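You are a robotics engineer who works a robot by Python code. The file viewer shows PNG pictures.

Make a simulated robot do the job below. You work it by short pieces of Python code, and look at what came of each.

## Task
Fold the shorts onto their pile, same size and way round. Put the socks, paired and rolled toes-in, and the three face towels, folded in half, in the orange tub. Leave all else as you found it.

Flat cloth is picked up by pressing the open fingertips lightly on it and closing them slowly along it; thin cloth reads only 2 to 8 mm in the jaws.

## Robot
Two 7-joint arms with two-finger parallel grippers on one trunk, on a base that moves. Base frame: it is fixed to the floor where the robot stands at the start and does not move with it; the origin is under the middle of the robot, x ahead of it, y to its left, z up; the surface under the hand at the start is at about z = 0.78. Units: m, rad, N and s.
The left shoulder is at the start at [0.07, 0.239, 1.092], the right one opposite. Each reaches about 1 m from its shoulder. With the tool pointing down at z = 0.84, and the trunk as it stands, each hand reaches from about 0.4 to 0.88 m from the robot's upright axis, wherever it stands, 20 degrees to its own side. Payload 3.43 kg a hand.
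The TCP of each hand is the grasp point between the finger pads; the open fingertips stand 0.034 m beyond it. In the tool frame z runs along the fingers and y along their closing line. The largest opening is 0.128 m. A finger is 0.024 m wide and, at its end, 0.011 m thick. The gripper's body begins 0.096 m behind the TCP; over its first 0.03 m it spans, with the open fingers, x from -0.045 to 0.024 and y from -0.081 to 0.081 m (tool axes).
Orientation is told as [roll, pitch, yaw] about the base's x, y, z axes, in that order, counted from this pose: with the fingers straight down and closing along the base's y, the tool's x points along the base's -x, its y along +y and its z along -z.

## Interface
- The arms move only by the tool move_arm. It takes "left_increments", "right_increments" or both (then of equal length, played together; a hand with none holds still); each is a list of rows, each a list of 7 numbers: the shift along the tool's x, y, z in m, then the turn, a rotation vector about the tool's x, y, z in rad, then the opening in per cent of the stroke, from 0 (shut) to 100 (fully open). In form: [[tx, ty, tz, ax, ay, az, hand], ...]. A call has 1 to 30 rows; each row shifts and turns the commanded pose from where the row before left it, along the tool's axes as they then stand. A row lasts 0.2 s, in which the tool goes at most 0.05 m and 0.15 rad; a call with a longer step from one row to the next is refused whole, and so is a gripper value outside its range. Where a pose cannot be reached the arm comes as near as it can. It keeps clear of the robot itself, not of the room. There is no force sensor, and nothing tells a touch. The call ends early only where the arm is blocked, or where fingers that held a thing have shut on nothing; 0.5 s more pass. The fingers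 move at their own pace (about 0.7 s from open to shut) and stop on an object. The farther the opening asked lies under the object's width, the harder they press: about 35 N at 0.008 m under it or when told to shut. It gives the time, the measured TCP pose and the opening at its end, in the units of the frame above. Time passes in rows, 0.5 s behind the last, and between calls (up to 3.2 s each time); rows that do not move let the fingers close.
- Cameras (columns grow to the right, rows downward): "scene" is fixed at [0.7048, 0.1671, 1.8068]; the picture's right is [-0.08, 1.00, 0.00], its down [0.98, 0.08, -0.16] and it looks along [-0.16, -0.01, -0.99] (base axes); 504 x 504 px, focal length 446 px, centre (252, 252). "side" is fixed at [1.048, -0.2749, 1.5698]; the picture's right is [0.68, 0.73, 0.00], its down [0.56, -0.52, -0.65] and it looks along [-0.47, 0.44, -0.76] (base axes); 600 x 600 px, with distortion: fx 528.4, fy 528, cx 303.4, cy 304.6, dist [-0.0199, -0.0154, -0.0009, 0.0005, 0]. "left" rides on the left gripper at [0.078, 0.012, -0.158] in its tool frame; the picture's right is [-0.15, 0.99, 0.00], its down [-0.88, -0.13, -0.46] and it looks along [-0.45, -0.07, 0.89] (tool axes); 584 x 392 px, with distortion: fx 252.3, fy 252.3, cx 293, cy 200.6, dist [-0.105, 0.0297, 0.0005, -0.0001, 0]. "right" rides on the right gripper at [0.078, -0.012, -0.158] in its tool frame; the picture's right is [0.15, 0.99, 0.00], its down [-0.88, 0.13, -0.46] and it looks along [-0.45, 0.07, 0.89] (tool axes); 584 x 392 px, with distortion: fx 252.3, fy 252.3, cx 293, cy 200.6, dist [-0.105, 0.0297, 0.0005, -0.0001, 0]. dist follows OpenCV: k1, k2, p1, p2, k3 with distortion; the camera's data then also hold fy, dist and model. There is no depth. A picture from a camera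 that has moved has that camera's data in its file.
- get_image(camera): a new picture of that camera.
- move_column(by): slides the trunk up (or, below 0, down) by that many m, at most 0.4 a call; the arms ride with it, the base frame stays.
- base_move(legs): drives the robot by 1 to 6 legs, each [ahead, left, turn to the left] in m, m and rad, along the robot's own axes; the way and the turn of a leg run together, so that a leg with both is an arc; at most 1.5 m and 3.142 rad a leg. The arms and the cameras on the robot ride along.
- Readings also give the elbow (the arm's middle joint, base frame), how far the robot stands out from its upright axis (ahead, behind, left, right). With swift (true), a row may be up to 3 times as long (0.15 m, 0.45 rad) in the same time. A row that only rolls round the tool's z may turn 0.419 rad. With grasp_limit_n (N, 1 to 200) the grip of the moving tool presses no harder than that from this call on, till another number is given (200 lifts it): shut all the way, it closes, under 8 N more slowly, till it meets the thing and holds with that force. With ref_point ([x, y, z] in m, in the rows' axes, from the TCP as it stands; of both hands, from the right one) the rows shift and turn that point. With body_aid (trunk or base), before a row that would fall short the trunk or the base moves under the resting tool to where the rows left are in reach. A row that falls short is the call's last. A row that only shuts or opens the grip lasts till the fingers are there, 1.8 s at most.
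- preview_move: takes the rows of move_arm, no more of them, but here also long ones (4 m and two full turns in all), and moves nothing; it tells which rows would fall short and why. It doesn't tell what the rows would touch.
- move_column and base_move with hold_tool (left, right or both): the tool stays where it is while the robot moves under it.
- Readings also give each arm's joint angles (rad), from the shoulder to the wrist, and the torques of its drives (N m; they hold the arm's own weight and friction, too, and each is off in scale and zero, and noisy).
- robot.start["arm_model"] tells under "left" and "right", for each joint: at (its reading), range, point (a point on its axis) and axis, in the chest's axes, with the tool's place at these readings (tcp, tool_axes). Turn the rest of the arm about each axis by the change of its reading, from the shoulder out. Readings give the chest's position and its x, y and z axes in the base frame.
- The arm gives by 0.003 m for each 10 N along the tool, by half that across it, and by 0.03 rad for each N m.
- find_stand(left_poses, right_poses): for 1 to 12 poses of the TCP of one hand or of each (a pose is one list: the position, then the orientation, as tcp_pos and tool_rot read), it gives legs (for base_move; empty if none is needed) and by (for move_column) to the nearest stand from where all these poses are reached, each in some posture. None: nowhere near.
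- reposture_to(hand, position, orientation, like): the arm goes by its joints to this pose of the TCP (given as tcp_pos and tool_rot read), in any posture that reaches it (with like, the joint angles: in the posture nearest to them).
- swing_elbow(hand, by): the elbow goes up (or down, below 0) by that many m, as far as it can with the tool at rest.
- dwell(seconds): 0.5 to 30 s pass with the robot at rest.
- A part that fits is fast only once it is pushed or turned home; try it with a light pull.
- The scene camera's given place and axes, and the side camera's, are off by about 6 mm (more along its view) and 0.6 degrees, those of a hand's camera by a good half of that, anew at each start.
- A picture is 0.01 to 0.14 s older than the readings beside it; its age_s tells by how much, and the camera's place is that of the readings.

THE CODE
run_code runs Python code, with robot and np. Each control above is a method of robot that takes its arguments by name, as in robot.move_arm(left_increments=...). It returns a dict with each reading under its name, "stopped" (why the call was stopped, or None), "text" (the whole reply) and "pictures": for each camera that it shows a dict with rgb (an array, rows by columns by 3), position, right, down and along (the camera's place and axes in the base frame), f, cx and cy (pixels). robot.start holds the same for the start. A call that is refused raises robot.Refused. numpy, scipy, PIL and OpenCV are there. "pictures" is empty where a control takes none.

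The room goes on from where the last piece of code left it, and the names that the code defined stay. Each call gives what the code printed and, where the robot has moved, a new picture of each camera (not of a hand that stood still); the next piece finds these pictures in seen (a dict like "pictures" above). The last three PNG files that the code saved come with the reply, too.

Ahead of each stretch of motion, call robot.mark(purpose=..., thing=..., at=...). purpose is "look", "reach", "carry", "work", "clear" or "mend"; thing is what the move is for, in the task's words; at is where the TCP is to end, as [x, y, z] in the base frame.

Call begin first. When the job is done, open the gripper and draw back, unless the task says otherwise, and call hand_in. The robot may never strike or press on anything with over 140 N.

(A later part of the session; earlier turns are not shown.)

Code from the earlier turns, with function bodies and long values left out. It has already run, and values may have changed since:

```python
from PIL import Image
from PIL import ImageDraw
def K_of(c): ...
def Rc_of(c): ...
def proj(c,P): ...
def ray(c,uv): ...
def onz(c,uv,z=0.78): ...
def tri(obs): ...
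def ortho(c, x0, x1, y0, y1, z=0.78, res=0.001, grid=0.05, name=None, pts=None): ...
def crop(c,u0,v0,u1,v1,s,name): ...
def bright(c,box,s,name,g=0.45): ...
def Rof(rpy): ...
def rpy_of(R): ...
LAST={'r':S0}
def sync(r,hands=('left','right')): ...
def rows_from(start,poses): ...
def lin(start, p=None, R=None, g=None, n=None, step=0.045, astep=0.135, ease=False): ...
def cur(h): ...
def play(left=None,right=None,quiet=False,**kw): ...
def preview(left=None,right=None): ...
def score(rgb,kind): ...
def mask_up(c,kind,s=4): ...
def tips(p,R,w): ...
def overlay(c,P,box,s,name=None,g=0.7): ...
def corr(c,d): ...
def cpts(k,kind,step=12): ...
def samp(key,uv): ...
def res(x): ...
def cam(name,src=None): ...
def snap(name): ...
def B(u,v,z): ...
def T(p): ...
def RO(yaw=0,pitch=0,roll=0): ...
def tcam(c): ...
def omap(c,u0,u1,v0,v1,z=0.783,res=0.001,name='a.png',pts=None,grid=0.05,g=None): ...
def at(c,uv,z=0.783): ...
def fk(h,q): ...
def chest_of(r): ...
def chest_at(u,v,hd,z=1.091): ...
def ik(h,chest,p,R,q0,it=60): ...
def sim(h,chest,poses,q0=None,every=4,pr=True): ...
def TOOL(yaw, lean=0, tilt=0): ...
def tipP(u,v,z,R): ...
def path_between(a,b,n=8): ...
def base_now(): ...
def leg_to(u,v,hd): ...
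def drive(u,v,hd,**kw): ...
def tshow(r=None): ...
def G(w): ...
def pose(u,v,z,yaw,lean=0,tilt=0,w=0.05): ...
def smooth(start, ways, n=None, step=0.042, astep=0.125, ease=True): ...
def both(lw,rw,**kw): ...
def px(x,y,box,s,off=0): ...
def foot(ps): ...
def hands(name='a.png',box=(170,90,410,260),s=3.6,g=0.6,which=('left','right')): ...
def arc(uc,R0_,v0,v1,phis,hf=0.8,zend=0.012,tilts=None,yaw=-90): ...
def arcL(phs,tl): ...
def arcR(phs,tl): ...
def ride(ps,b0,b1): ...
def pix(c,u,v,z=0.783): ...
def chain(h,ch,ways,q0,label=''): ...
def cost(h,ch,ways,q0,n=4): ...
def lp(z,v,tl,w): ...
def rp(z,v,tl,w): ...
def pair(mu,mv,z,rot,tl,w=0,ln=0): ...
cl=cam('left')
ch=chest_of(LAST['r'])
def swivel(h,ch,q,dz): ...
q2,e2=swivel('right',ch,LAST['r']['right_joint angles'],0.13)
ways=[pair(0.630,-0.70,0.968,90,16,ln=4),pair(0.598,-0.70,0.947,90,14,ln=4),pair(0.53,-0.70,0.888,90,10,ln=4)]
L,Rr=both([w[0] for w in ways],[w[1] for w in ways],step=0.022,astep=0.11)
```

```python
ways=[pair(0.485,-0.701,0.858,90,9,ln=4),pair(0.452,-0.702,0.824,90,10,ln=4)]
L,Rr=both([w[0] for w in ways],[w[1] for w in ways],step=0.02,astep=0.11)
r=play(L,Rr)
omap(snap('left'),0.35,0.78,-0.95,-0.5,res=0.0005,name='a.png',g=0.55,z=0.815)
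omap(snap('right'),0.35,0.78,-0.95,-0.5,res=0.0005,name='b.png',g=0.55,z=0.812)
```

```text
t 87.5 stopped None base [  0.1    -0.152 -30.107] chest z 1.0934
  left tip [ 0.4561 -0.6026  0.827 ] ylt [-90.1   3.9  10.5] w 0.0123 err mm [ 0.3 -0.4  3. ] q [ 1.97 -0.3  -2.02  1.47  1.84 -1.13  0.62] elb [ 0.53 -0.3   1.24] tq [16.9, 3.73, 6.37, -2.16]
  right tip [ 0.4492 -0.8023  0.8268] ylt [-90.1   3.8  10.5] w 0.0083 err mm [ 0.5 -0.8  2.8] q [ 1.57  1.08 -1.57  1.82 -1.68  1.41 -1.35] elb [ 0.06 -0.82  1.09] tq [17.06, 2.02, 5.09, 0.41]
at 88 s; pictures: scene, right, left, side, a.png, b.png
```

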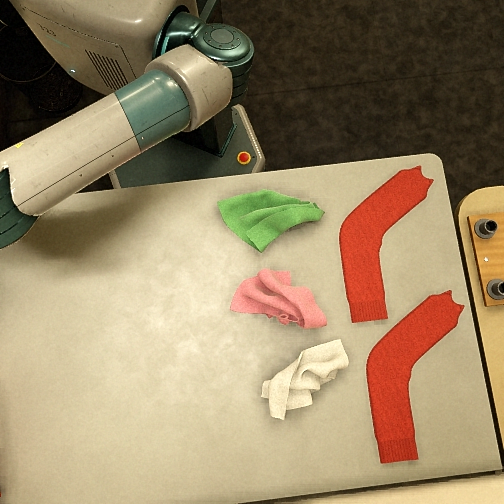

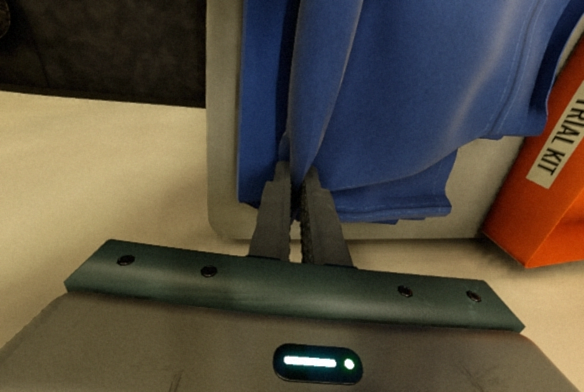

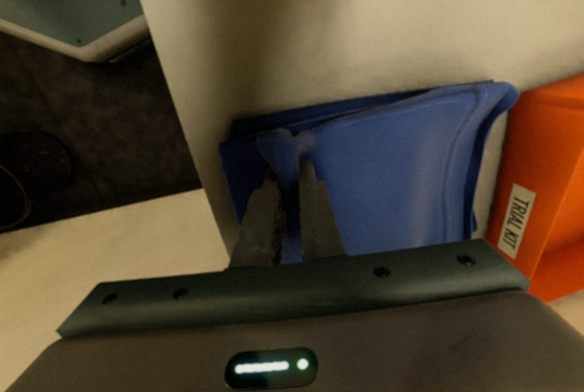

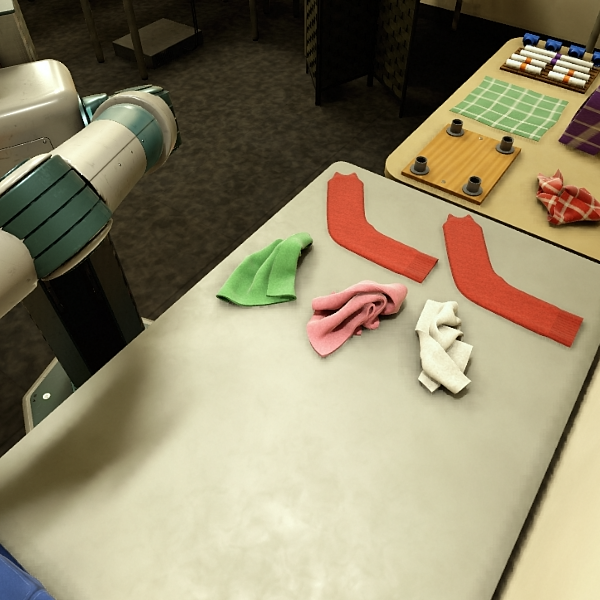

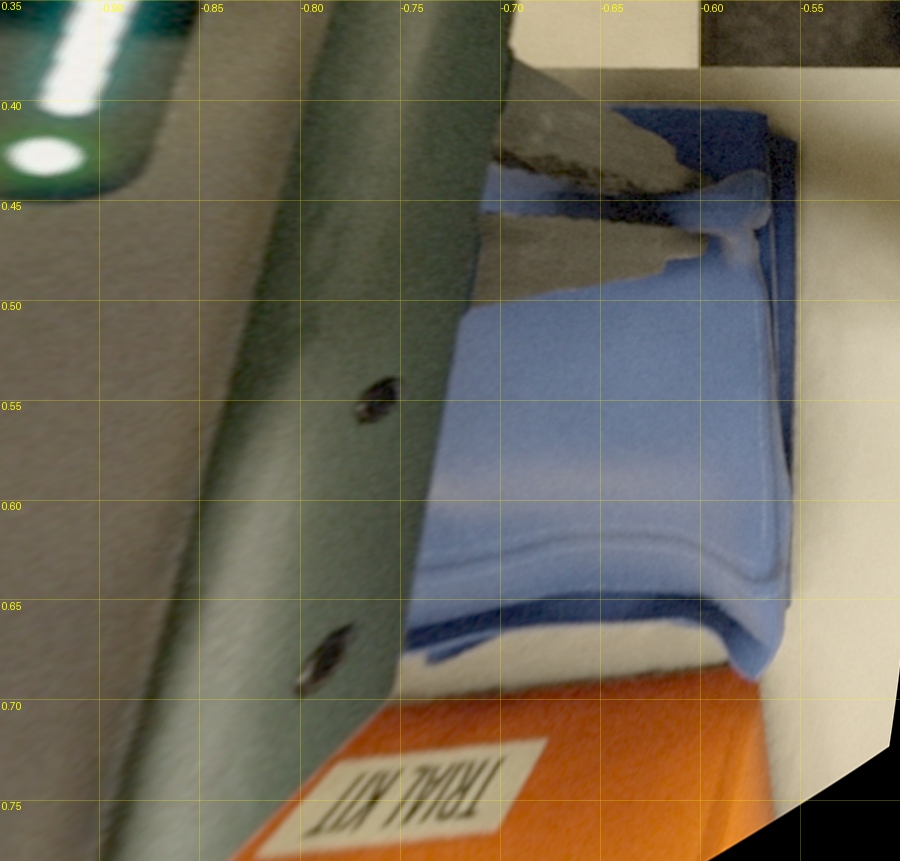

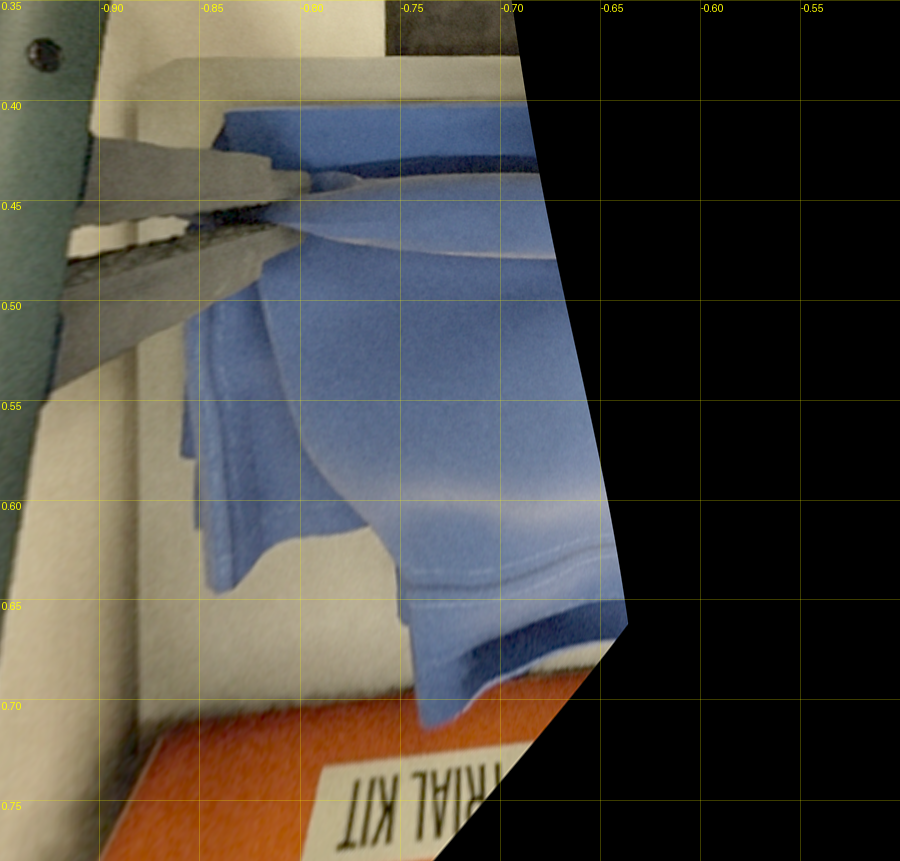

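```python
robot.mark(purpose='clear',thing='the folded shorts on their pile',at=list(map(float,B(0.47,-0.78,0.95))))
ways=[pair(0.446,-0.702,0.832,90,6,0.028,ln=4),pair(0.434,-0.702,0.834,90,2,0.052,ln=4),pair(0.428,-0.702,0.836,90,0,0.064,ln=4),pair(0.428,-0.702,0.838,90,0,0.064,ln=4)]
r=play([w[0] for w in ways],[w[1] for w in ways])
hands('b.png',box=(150,0,584,260),s=2.1,g=0.5)
```

```text
t 89.1 stopped None base [  0.1    -0.152 -30.107] chest z 1.0931
  left tip [ 0.4313 -0.6026  0.8378] ylt [-89.9   4.1   0.3] w 0.0644 err mm [-0.4 -0.2 -0.2] q [ 1.92 -0.23 -1.93  1.46  1.93 -1.14  0.53] elb [ 0.56 -0.29  1.22] tq [22.73, 5.8, 8.62, -4.01]
  right tip [ 0.4246 -0.8027  0.8388] ylt [-89.9   3.8   0.3] w 0.064 err mm [-0.1 -1.2  0.8] q [ 1.62  1.02 -1.59  1.77 -1.61  1.59 -1.36] elb [ 0.08 -0.82  1.11] tq [20.26, -0.4, 7.32, -0.27]
at 89 s; pictures: scene, right, left, side, b.png
```

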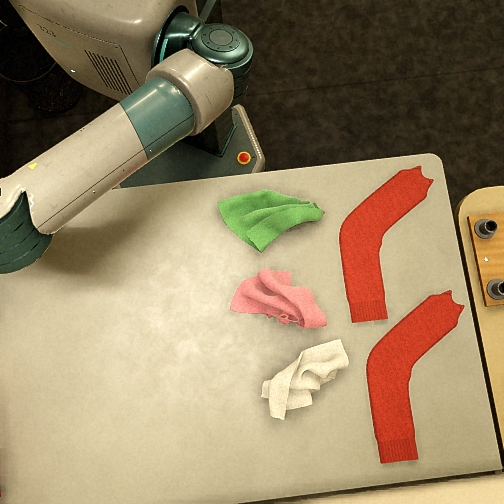

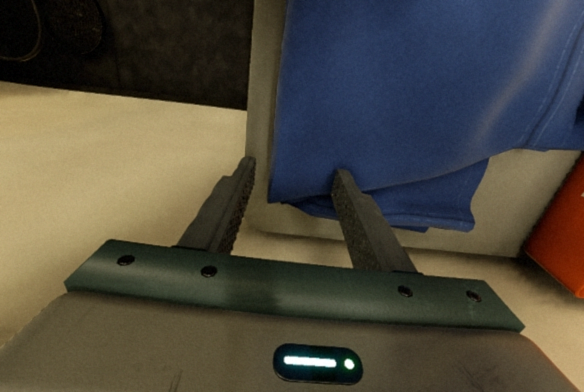

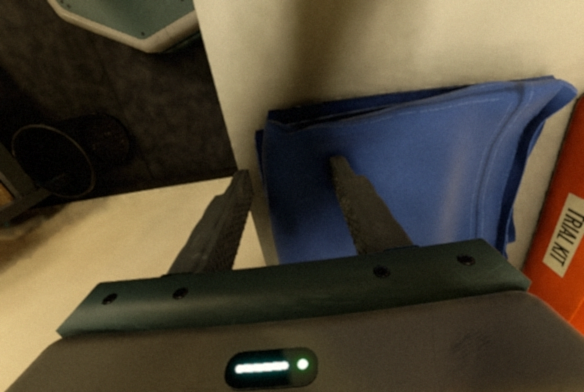

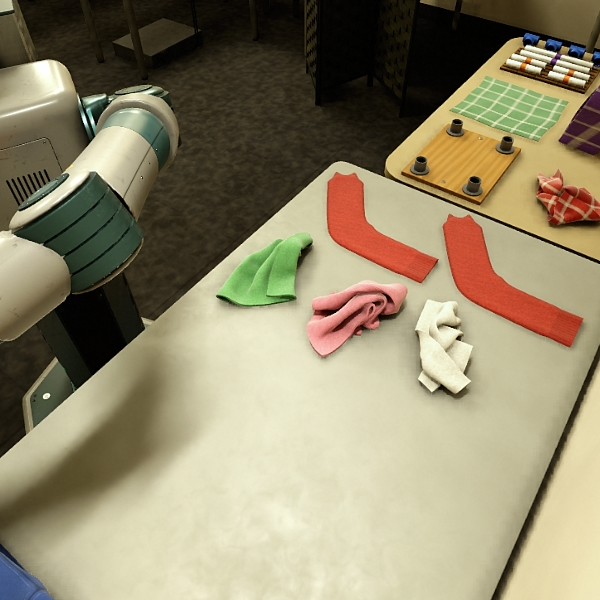

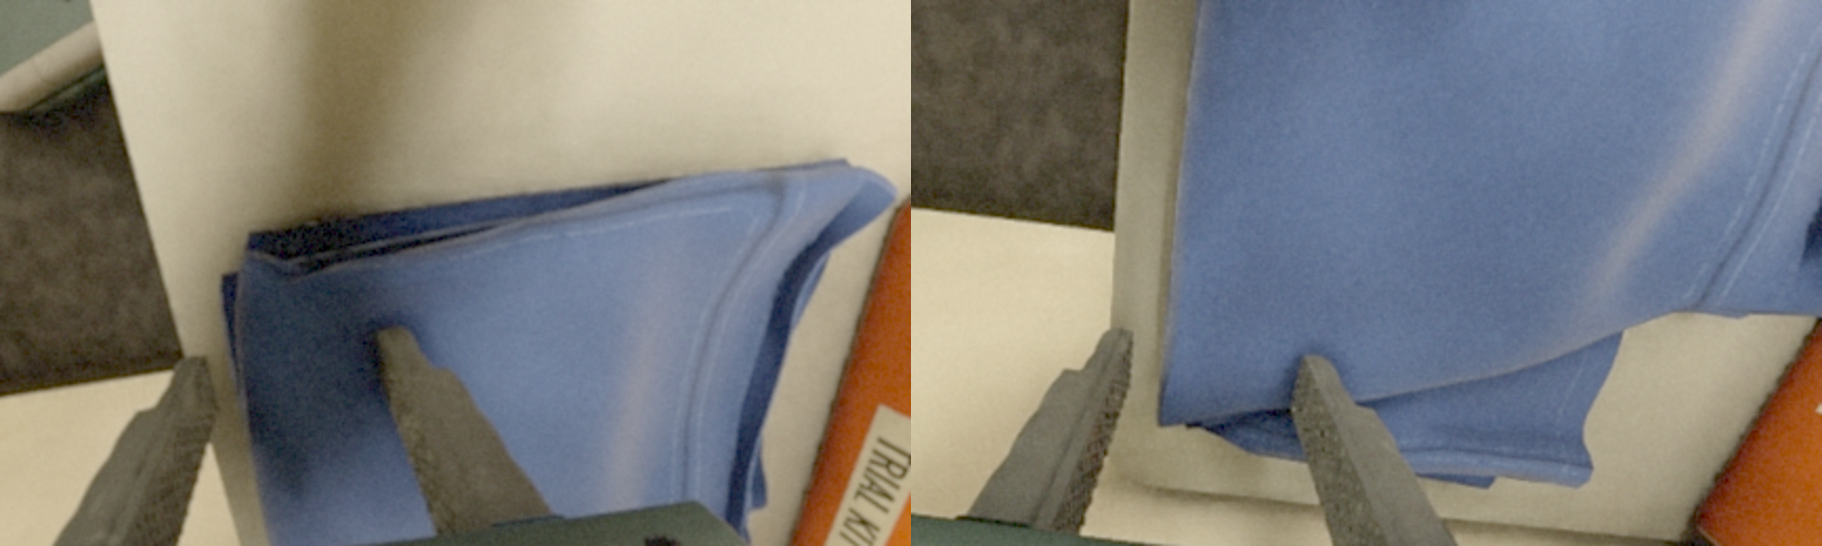

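```python
L,Rr=both([pose(0.435,-0.595,0.875,-90,6,0,0.07),pose(0.50,-0.50,0.90,-90,22,0,0.11),pose(0.53,-0.44,0.865,-90,36,0,0.128)],[pose(0.43,-0.798,0.88,-90,5,0,0.07),pose(0.49,-0.765,0.97,-90,5,0,0.11),pose(0.54,-0.745,1.02,-90,3,0,0.128)])
pr=preview(L,Rr)
ch=chest_of(LAST['r']); qr,_=sim('right',ch,Rr)
r=play(L,Rr)
overlay(snap('left'),None,(80,40,520,280),3.6,'a.png',g=0.5)
omap(snap('right'),0.35,0.78,-0.95,-0.5,res=0.0005,name='b.png',g=0.55,z=0.825)
```

```text
every row is in reach
right 3 tcp [ 0.47 -0.77  0.98] err 0.0 q [ 1.77  0.87 -1.54  1.66 -1.51  1.76 -1.31] elb [ 0.14 -0.81  1.15] wr [ 0.47 -0.75  1.21]
right 7 tcp [ 0.54 -0.74  1.05] err 0.0002 q [ 1.85  0.66 -1.51  1.39 -1.44  1.85 -1.35] elb [ 0.22 -0.78  1.19] wr [ 0.54 -0.73  1.29]
t 91.9 stopped None base [  0.1    -0.152 -30.107] chest z 1.0909
  left tip [ 0.5302 -0.441   0.8645] ylt [-90.1  35.8   0.3] w 0.1255 err mm [ 0.1 -1.1 -0.4] q [ 1.94  0.48 -2.02  2.28  1.06 -0.73  1.03] elb [ 0.69 -0.02  1.22] tq [20.06, -0.57, 8.6, -1.81]
  right tip [ 0.5397 -0.7466  1.0201] ylt [-89.8   3.    0. ] w 0.1281 err mm [-0.3 -1.6  0.1] q [ 1.91  0.68 -1.6   1.4  -1.39  1.81 -1.36] elb [ 0.21 -0.77  1.21] tq [24.13, -1.71, 6.6, -1.55]
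at 92 s; pictures: scene, right, left, side, a.png, b.png
```

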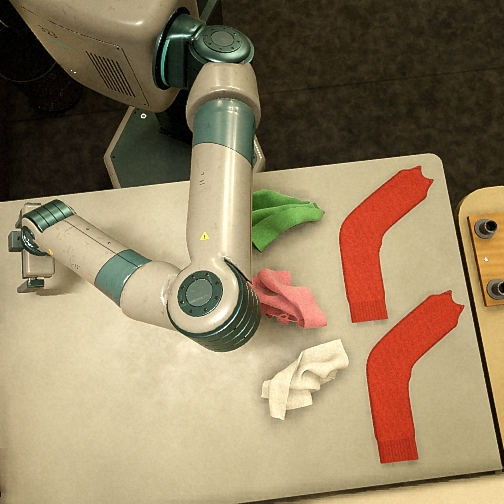

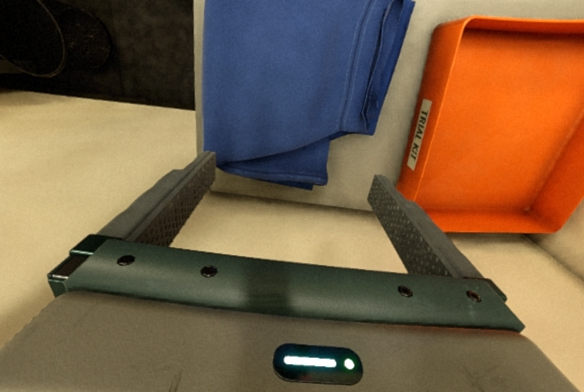

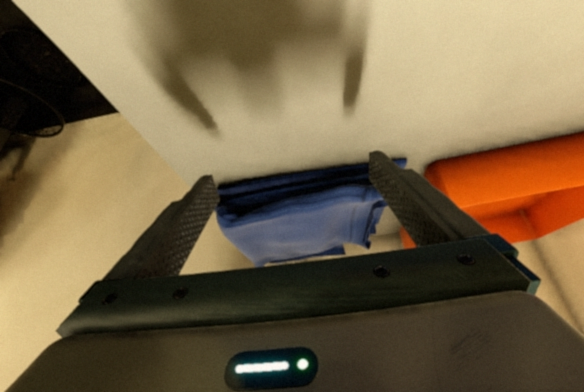

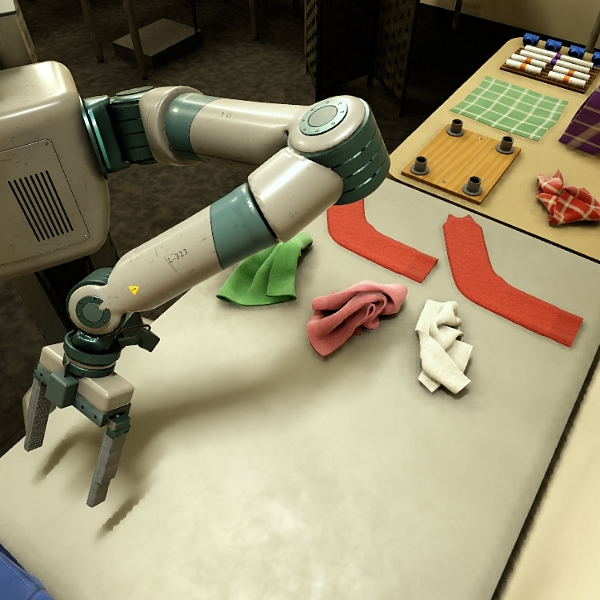

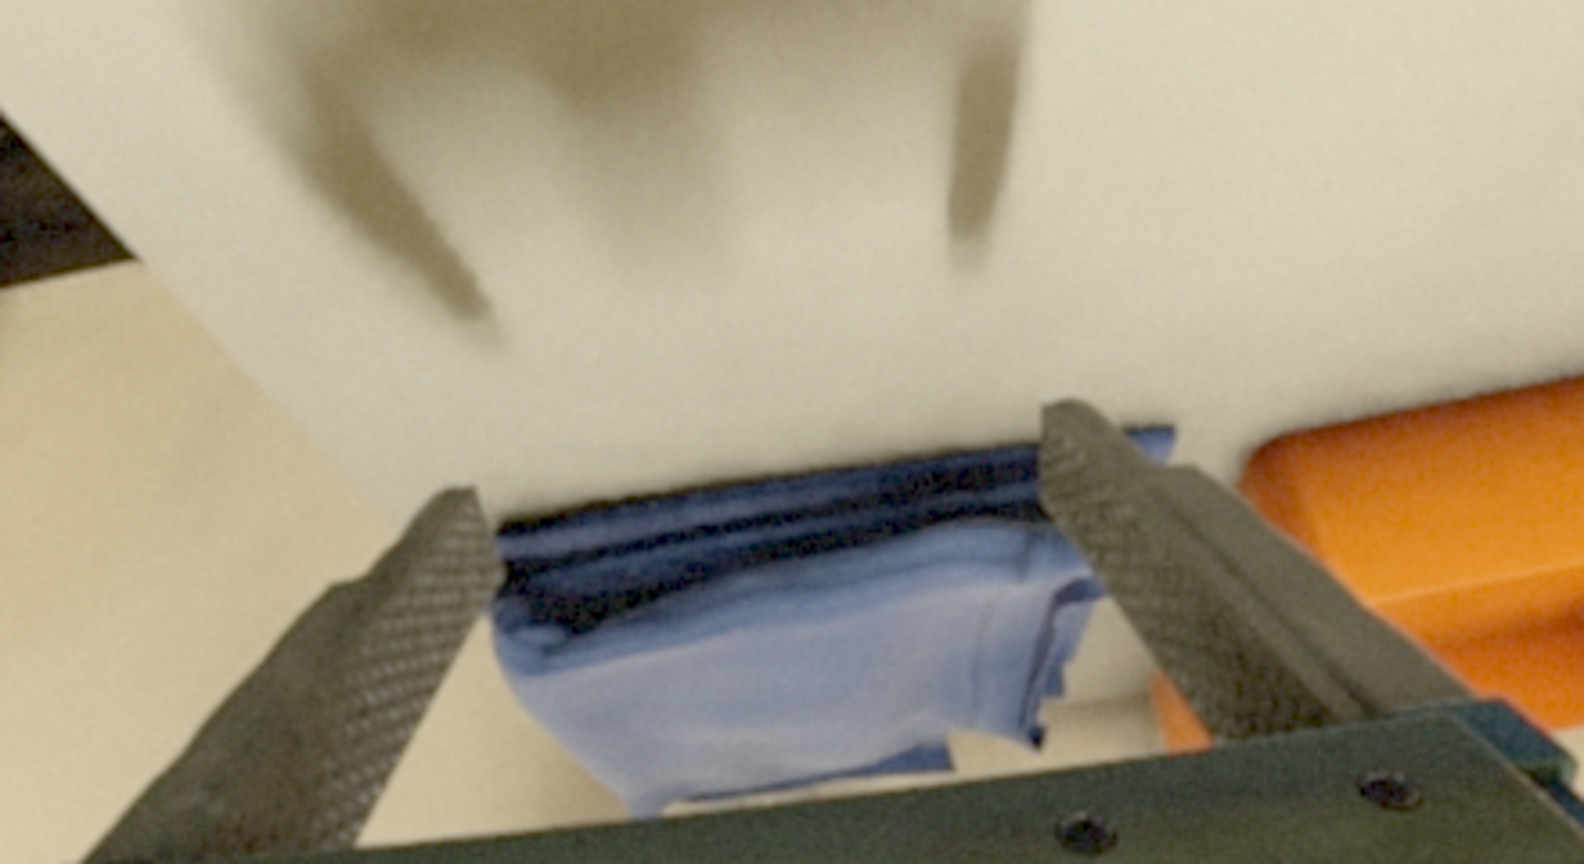

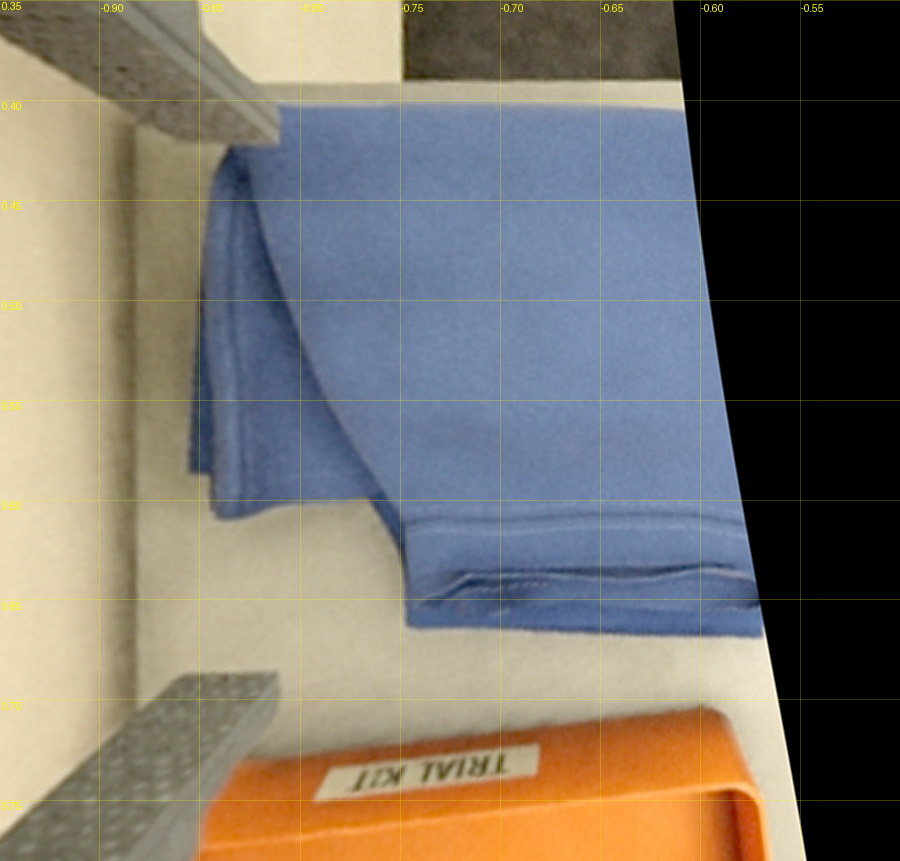

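```python
def avg(name,n=8):
    cs=[snap(name) for _ in range(n)]; c=dict(cs[0]); c['rgb']=np.mean([x['rgb'].astype(float) for x in cs],0); return c
ca=avg('left',10); P5={'left':ca,'right':avg('right',4)}
def enh(c,box,s,name,g=0.4,gain=1.3):
    a=np.clip(255*gain*(c['rgb']/255.)**g-40,0,255).astype(np.uint8)
    im=Image.fromarray(a).crop(box); im=im.resize((int(im.width*s),int(im.height*s)),Image.LANCZOS); im.save(name); return im
enh(ca,(200,140,420,280),7,'a.png')
enh(P5['right'],(190,0,430,210),5,'b.png',g=0.5,gain=1.25)
enh(avg('side',4),(0,520,100,600),10,'c.png',g=0.5,gain=1.2)
```

```text
at 92 s; pictures: a.png, b.png, c.png
```

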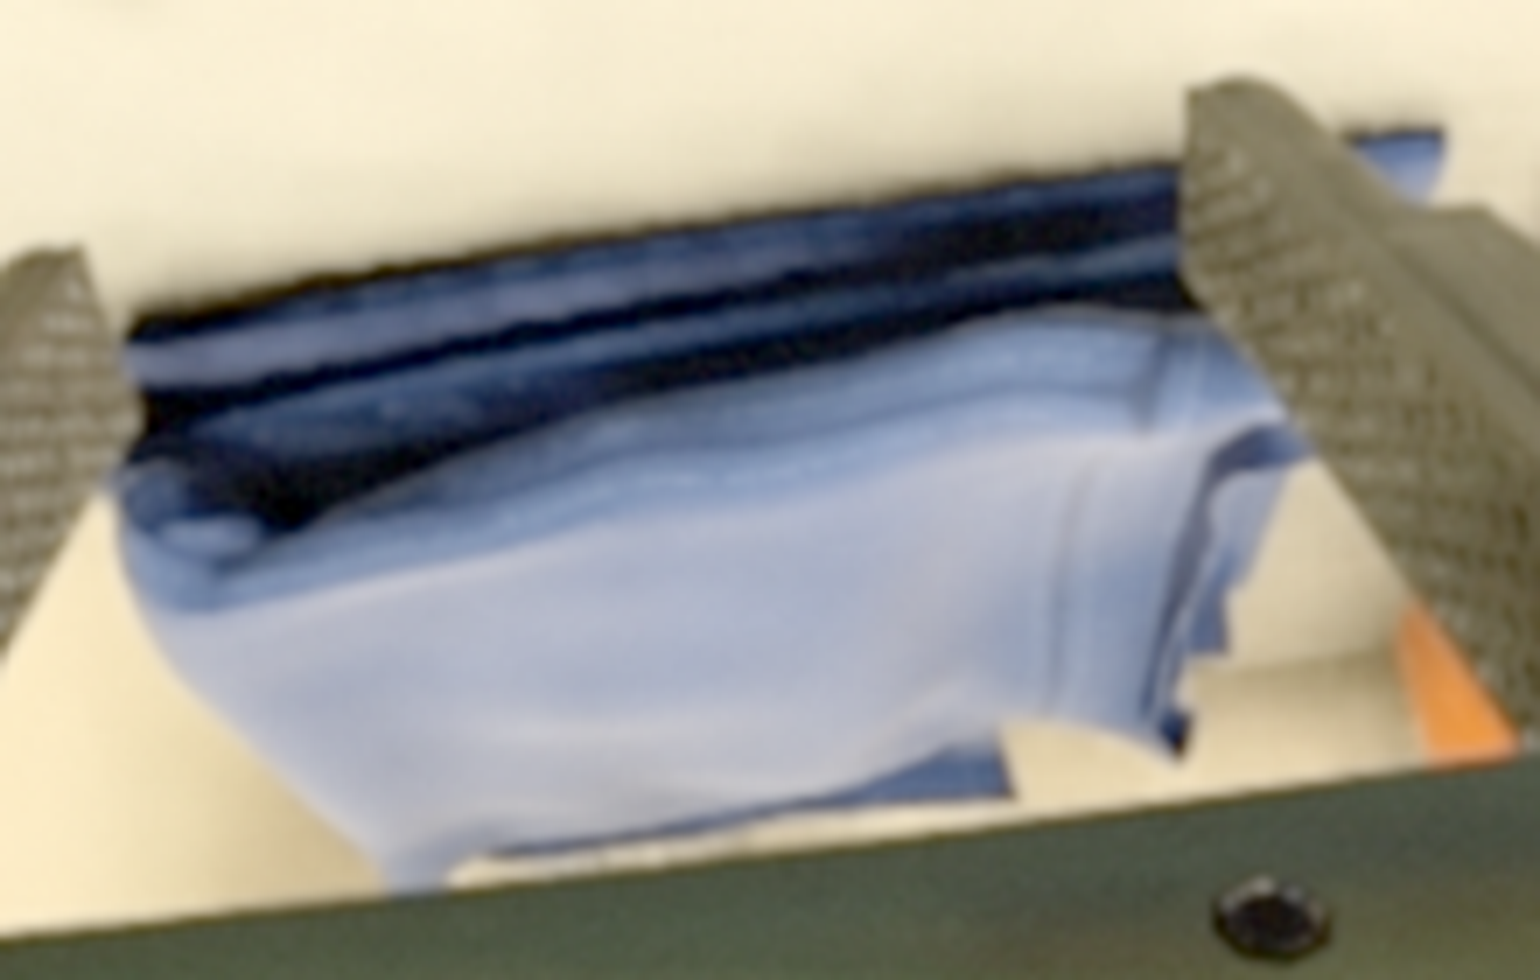

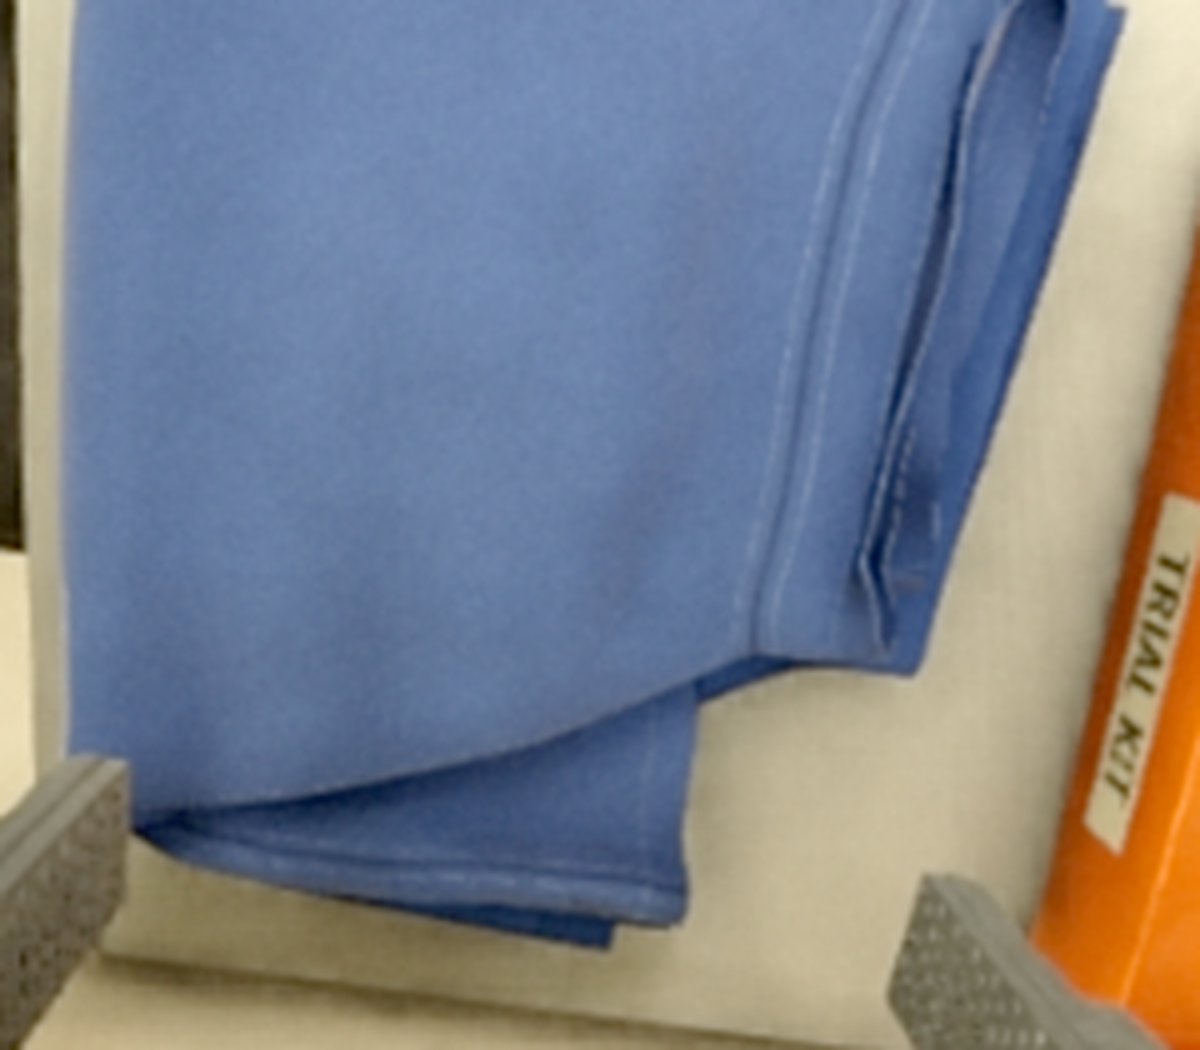

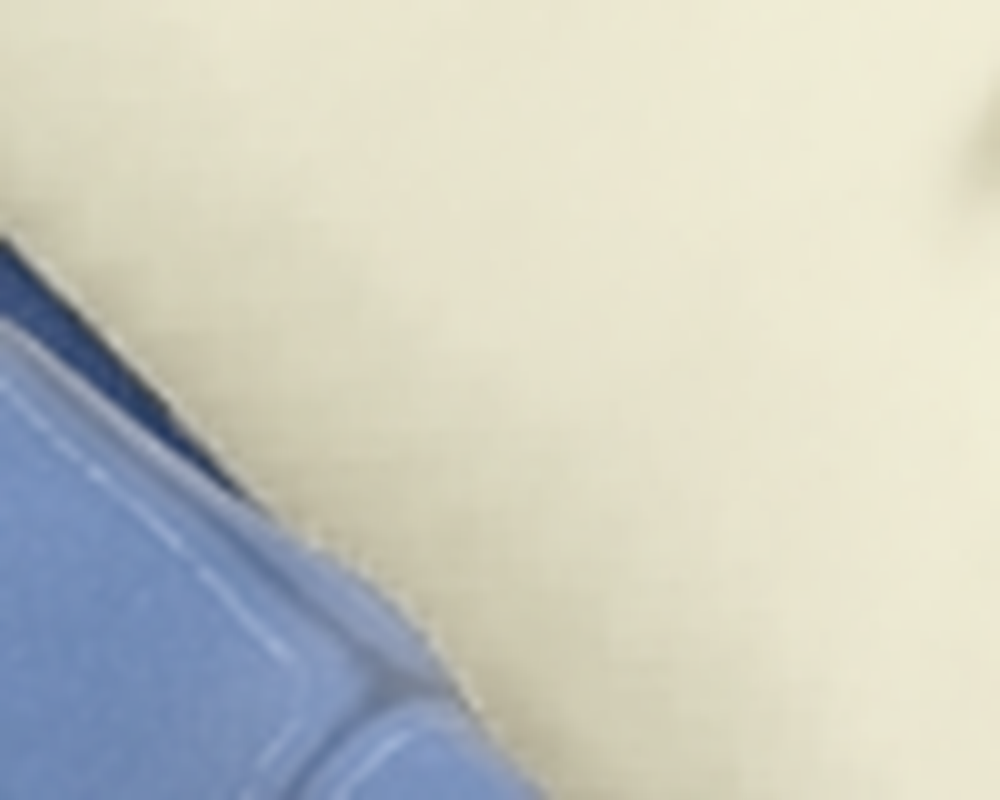

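```python
l5,r5=P5['left'],P5['right']
for nm,a,b in [('hem outer corner',(1012,795),(682,918)),('waist right corner top',(1178,760),(888,650)),('waist seam right end',(1050,712),(752,650)),('pile waist right corner',(1228,655),(915,674)),('hem meets hip',(1000,722),(697,683))]:
    p,e=tri([(l5,px(*a,(200,140),7)),(r5,px(*b,(190,0),5))]); print(nm,T(p).round(3),e)
# profile of the near (centre seam) side on the plane v=-0.57
def onv(c,uv,v):
    d=T(ray(c,uv)[0]); o=T(c['position']); return (o+d*(v-o[1])/d[1]).round(3)
for nm,a in [('top at fold',(200,608)),('top 1/3',(600,520)),('top 2/3',(950,455)),('under 1/3',(600,405)),('under 2/3',(1000,318)),('pile top',(600,365)),('pile top near',(300,440)),('table',(600,250))]:
    print(nm,onv(l5,px(*a,(200,140),7),-0.575),onv(l5,px(*a,(200,140),7),-0.56))
```

```text
hem outer corner [ 0.605 -0.835  0.834] [0.0013, 0.0013]
waist right corner top [ 0.64  -0.734  0.857] [0.002, 0.002]
waist seam right end [ 0.609 -0.745  0.835] [0.0, 0.0]
pile waist right corner [ 0.662 -0.746  0.826] [0.0009, 0.0009]
hem meets hip [ 0.596 -0.758  0.832] [0.0005, 0.0005]
top at fold [ 0.429 -0.575  0.842] [ 0.434 -0.56   0.849]
top 1/3 [ 0.508 -0.575  0.836] [ 0.51  -0.56   0.842]
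top 2/3 [ 0.576 -0.575  0.832] [ 0.575 -0.56   0.839]
under 1/3 [ 0.51  -0.575  0.811] [ 0.512 -0.56   0.819]
under 2/3 [ 0.591 -0.575  0.804] [ 0.589 -0.56   0.813]
pile top [ 0.511 -0.575  0.802] [ 0.513 -0.56   0.81 ]
pile top near [ 0.449 -0.575  0.809] [ 0.454 -0.56   0.817]
table [ 0.514 -0.575  0.775] [ 0.515 -0.56   0.785]
at 92 s; pictures: none, as the robot has not moved
```

```python
robot.mark(purpose='look',thing='the hem of the folded shorts on the pile',at=list(map(float,B(0.645,-0.765,0.92))))
Rr=smooth(cur('right'),[pose(0.60,-0.755,0.96,-130,5,4,0.11),pose(0.645,-0.775,0.885,-165,10,8,0.10)],astep=0.14)
pr=preview(None,Rr)
ch=chest_of(LAST['r']); qr,_=sim('right',ch,Rr)
p,R,g=Rr[-1]; print('cam',T(p+R@np.array([0.078,-0.012,-0.158])),'body',[T(p+R@np.array([x,y,-0.11])).round(3) for x in(-0.045,0.024) for y in (-0.081,0.081)])
```

```text
every row is in reach
right 3 tcp [ 0.58 -0.75  1.02] err 0.0 q [ 1.86  0.58 -1.65  1.3  -1.45  1.73 -0.92] elb [ 0.25 -0.76  1.2 ] wr [ 0.58 -0.73  1.25]
right 7 tcp [ 0.63 -0.76  0.96] err 0.0 q [ 1.79  0.44 -1.73  1.09 -1.52  1.69 -0.46] elb [ 0.3  -0.73  1.17] wr [ 0.64 -0.72  1.19]
right 10 tcp [ 0.65 -0.77  0.92] err 0.0002 q [ 1.73  0.33 -1.77  0.88 -1.55  1.68 -0.27] elb [ 0.34 -0.7   1.15] wr [ 0.68 -0.73  1.15]
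cam [ 0.7408169  -0.70935967  1.05705368] body [array([ 0.598, -0.684,  1.022]), array([ 0.644, -0.838,  1.044]), array([ 0.664, -0.666,  1.01 ]), array([ 0.709, -0.82 ,  1.032])]
at 92 s; pictures: scene, side
```

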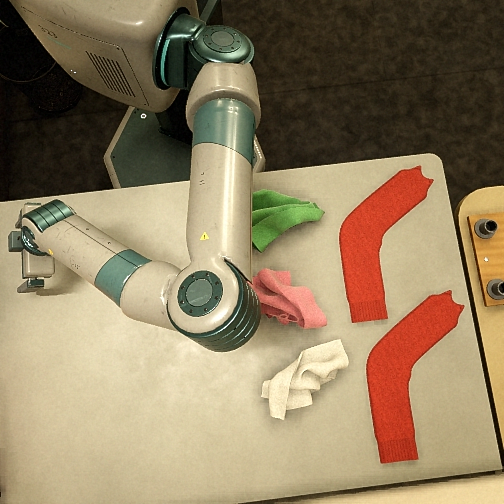

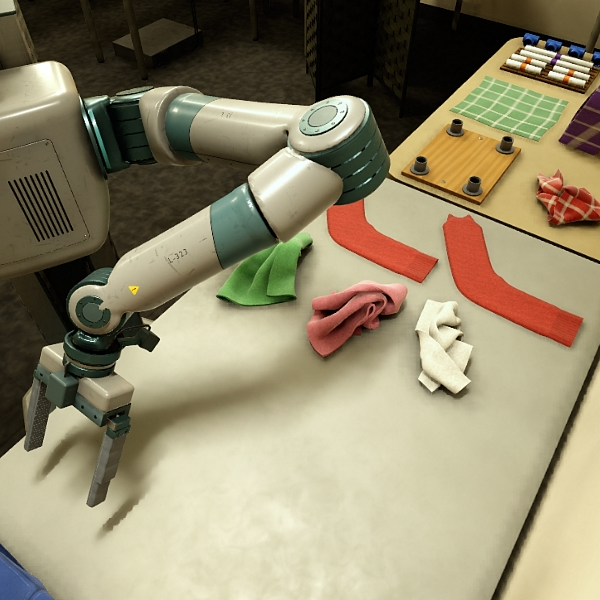

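```python
Rr=smooth(cur('right'),[pose(0.60,-0.76,0.96,-135,5,3,0.12),pose(0.645,-0.785,0.885,-178,10,5,0.12)],astep=0.14)
pr=preview(None,Rr)
if 'every row' in pr['text']:
    r=play(None,Rr)
    P6={'right':avg('right',6)}
    enh(P6['right'],(130,40,470,260),4.6,'a.png',g=0.5,gain=1.25)
```

```text
every row is in reach
t 95.0 stopped None base [  0.1    -0.152 -30.107] chest z 1.0909
  left tip [ 0.5303 -0.4406  0.8646] ylt [-90.1  35.8   0.3] w 0.1255 err mm [ 0.1 -0.7 -0.3] q [ 1.94  0.48 -2.02  2.29  1.06 -0.73  1.03] elb [ 0.69 -0.02  1.22] tq [20.22, 0.26, 8.65, -1.61]
  right tip [ 0.645  -0.7859  0.886 ] ylt [-178.2   10.     5.1] w 0.1219 err mm [ 0.  -0.8  0.9] q [ 1.71  0.29 -1.74  0.7  -1.51  1.74 -0.18] elb [ 0.36 -0.68  1.14] tq [29.49, 0.34, 3.47, -1.16]
at 95 s; pictures: scene, right, side, a.png
```

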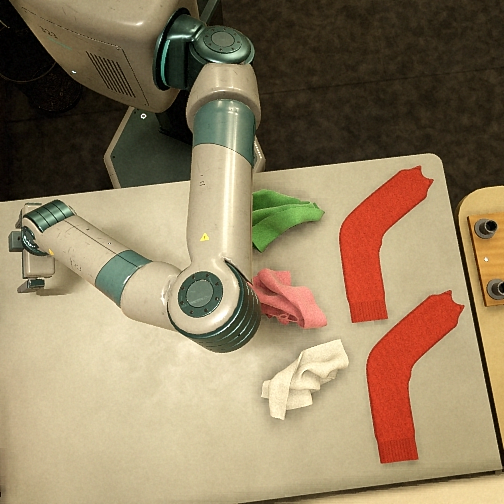

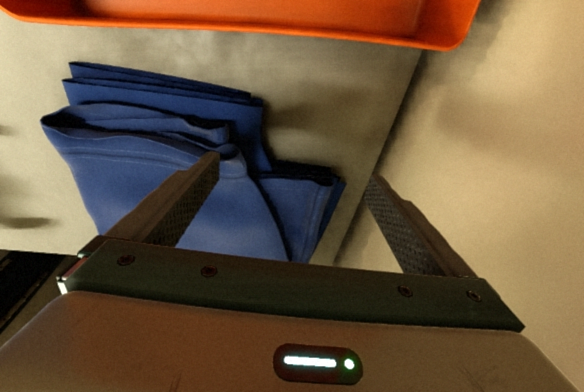

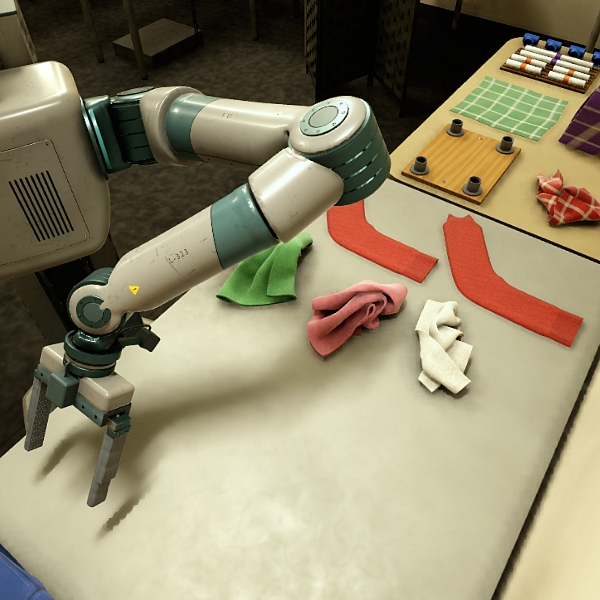

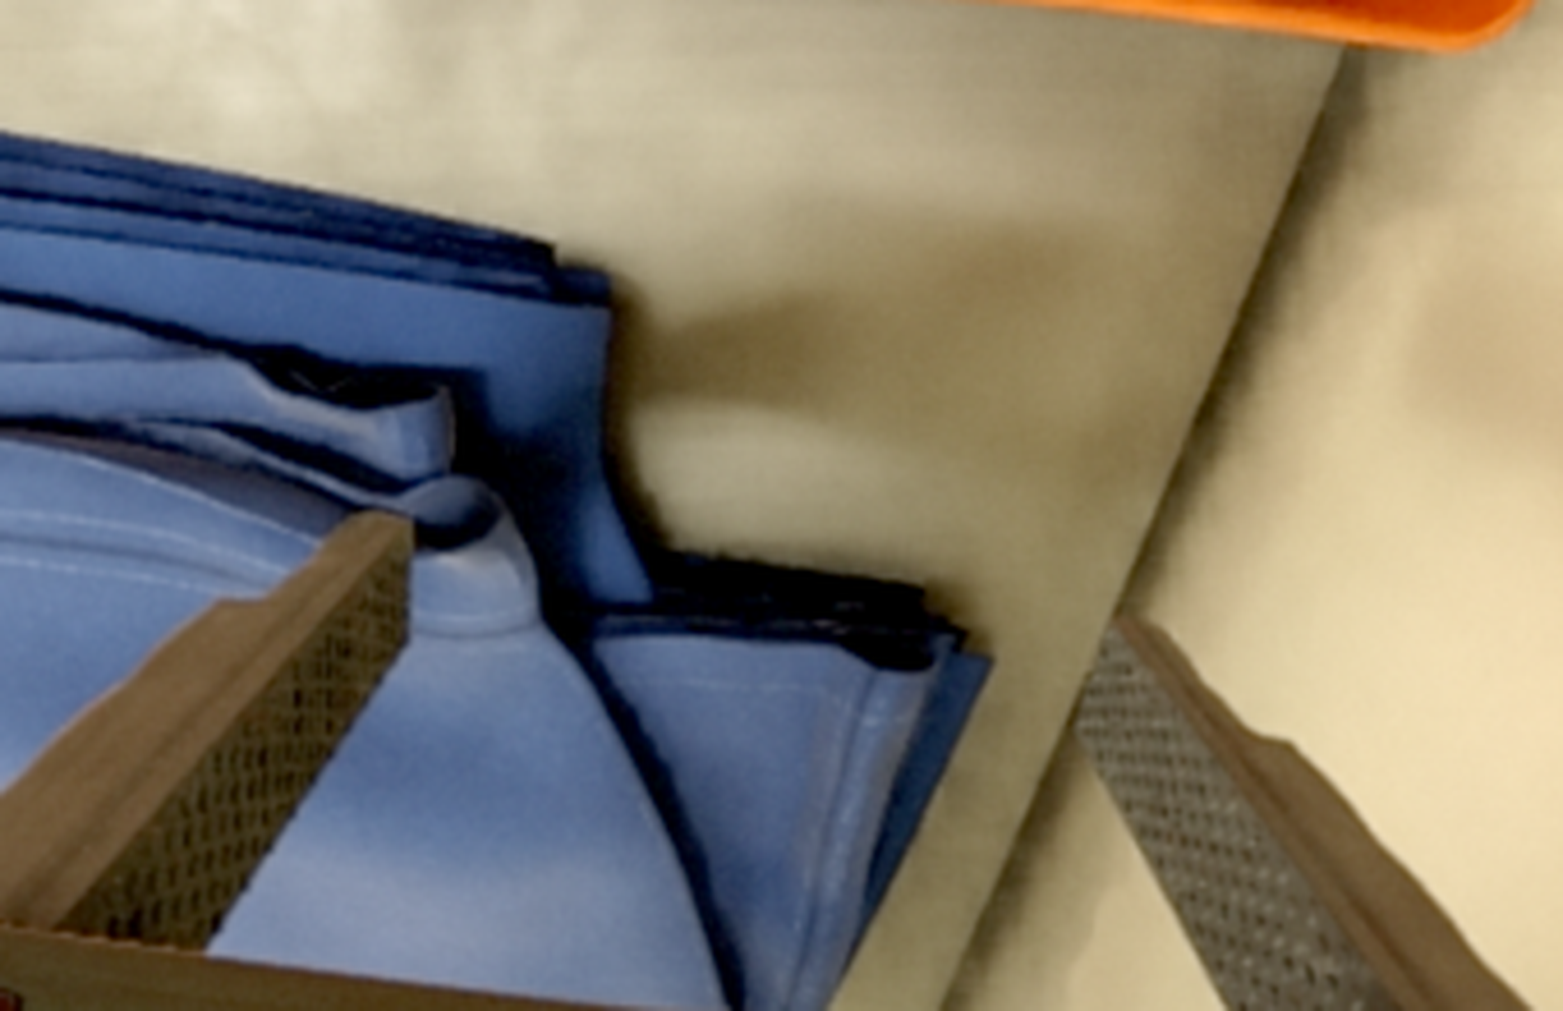

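```python
c6=avg('right',20)
a=c6['rgb']; box=(235,145,365,205)
b=np.clip(255*((a-2).clip(0)/90.)**0.55,0,255).astype(np.uint8)
im=Image.fromarray(b).crop(box).resize((130*12,60*12),Image.LANCZOS); d=ImageDraw.Draw(im)
for z in (0.781,0.79,0.80,0.81,0.82,0.83,0.84):
    uv=proj(c6,[B(0.602,-0.80,z),B(0.602,-0.805,z)]); xy=(uv+0.5-box[:2])*12
    d.line([tuple(xy[0]),tuple(xy[1])],fill=(255,255,0)); d.text(tuple(xy[1]),f'{z:.2f}',fill=(255,255,0))
im.save('a.png')
print('inner hem corner',T(tri([(c6,px(930,668,(130,40),4.6)),(r5,px(682,918,(190,0),5))])[0]))
print('waist corner',T(tri([(c6,px(470,480,(130,40),4.6)),(r5,px(888,650,(190,0),5))])[0]))
print('waist seam',T(tri([(c6,px(545,620,(130,40),4.6)),(r5,px(752,650,(190,0),5))])[0]))
print('pile waist corner',T(tri([(c6,px(612,310,(130,40),4.6)),(r5,px(915,674,(190,0),5))])[0]))
print('pile hem corner',T(tri([(c6,px(993,660,(130,40),4.6)),(r5,px(610,945,(190,0),5))])[0]))
enh(c6,(30,50,290,200),6,'b.png',g=0.5,gain=1.25)
```

```text
inner hem corner [ 0.60746306 -0.83857813  0.83133513]
waist corner [ 0.64620647 -0.73290739  0.84693792]
waist seam [ 0.60882202 -0.74626982  0.83354987]
pile waist corner [ 0.67110206 -0.75283638  0.80098805]
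pile hem corner [ 0.59087644 -0.86907267  0.79720352]
at 95 s; pictures: a.png, b.png
```

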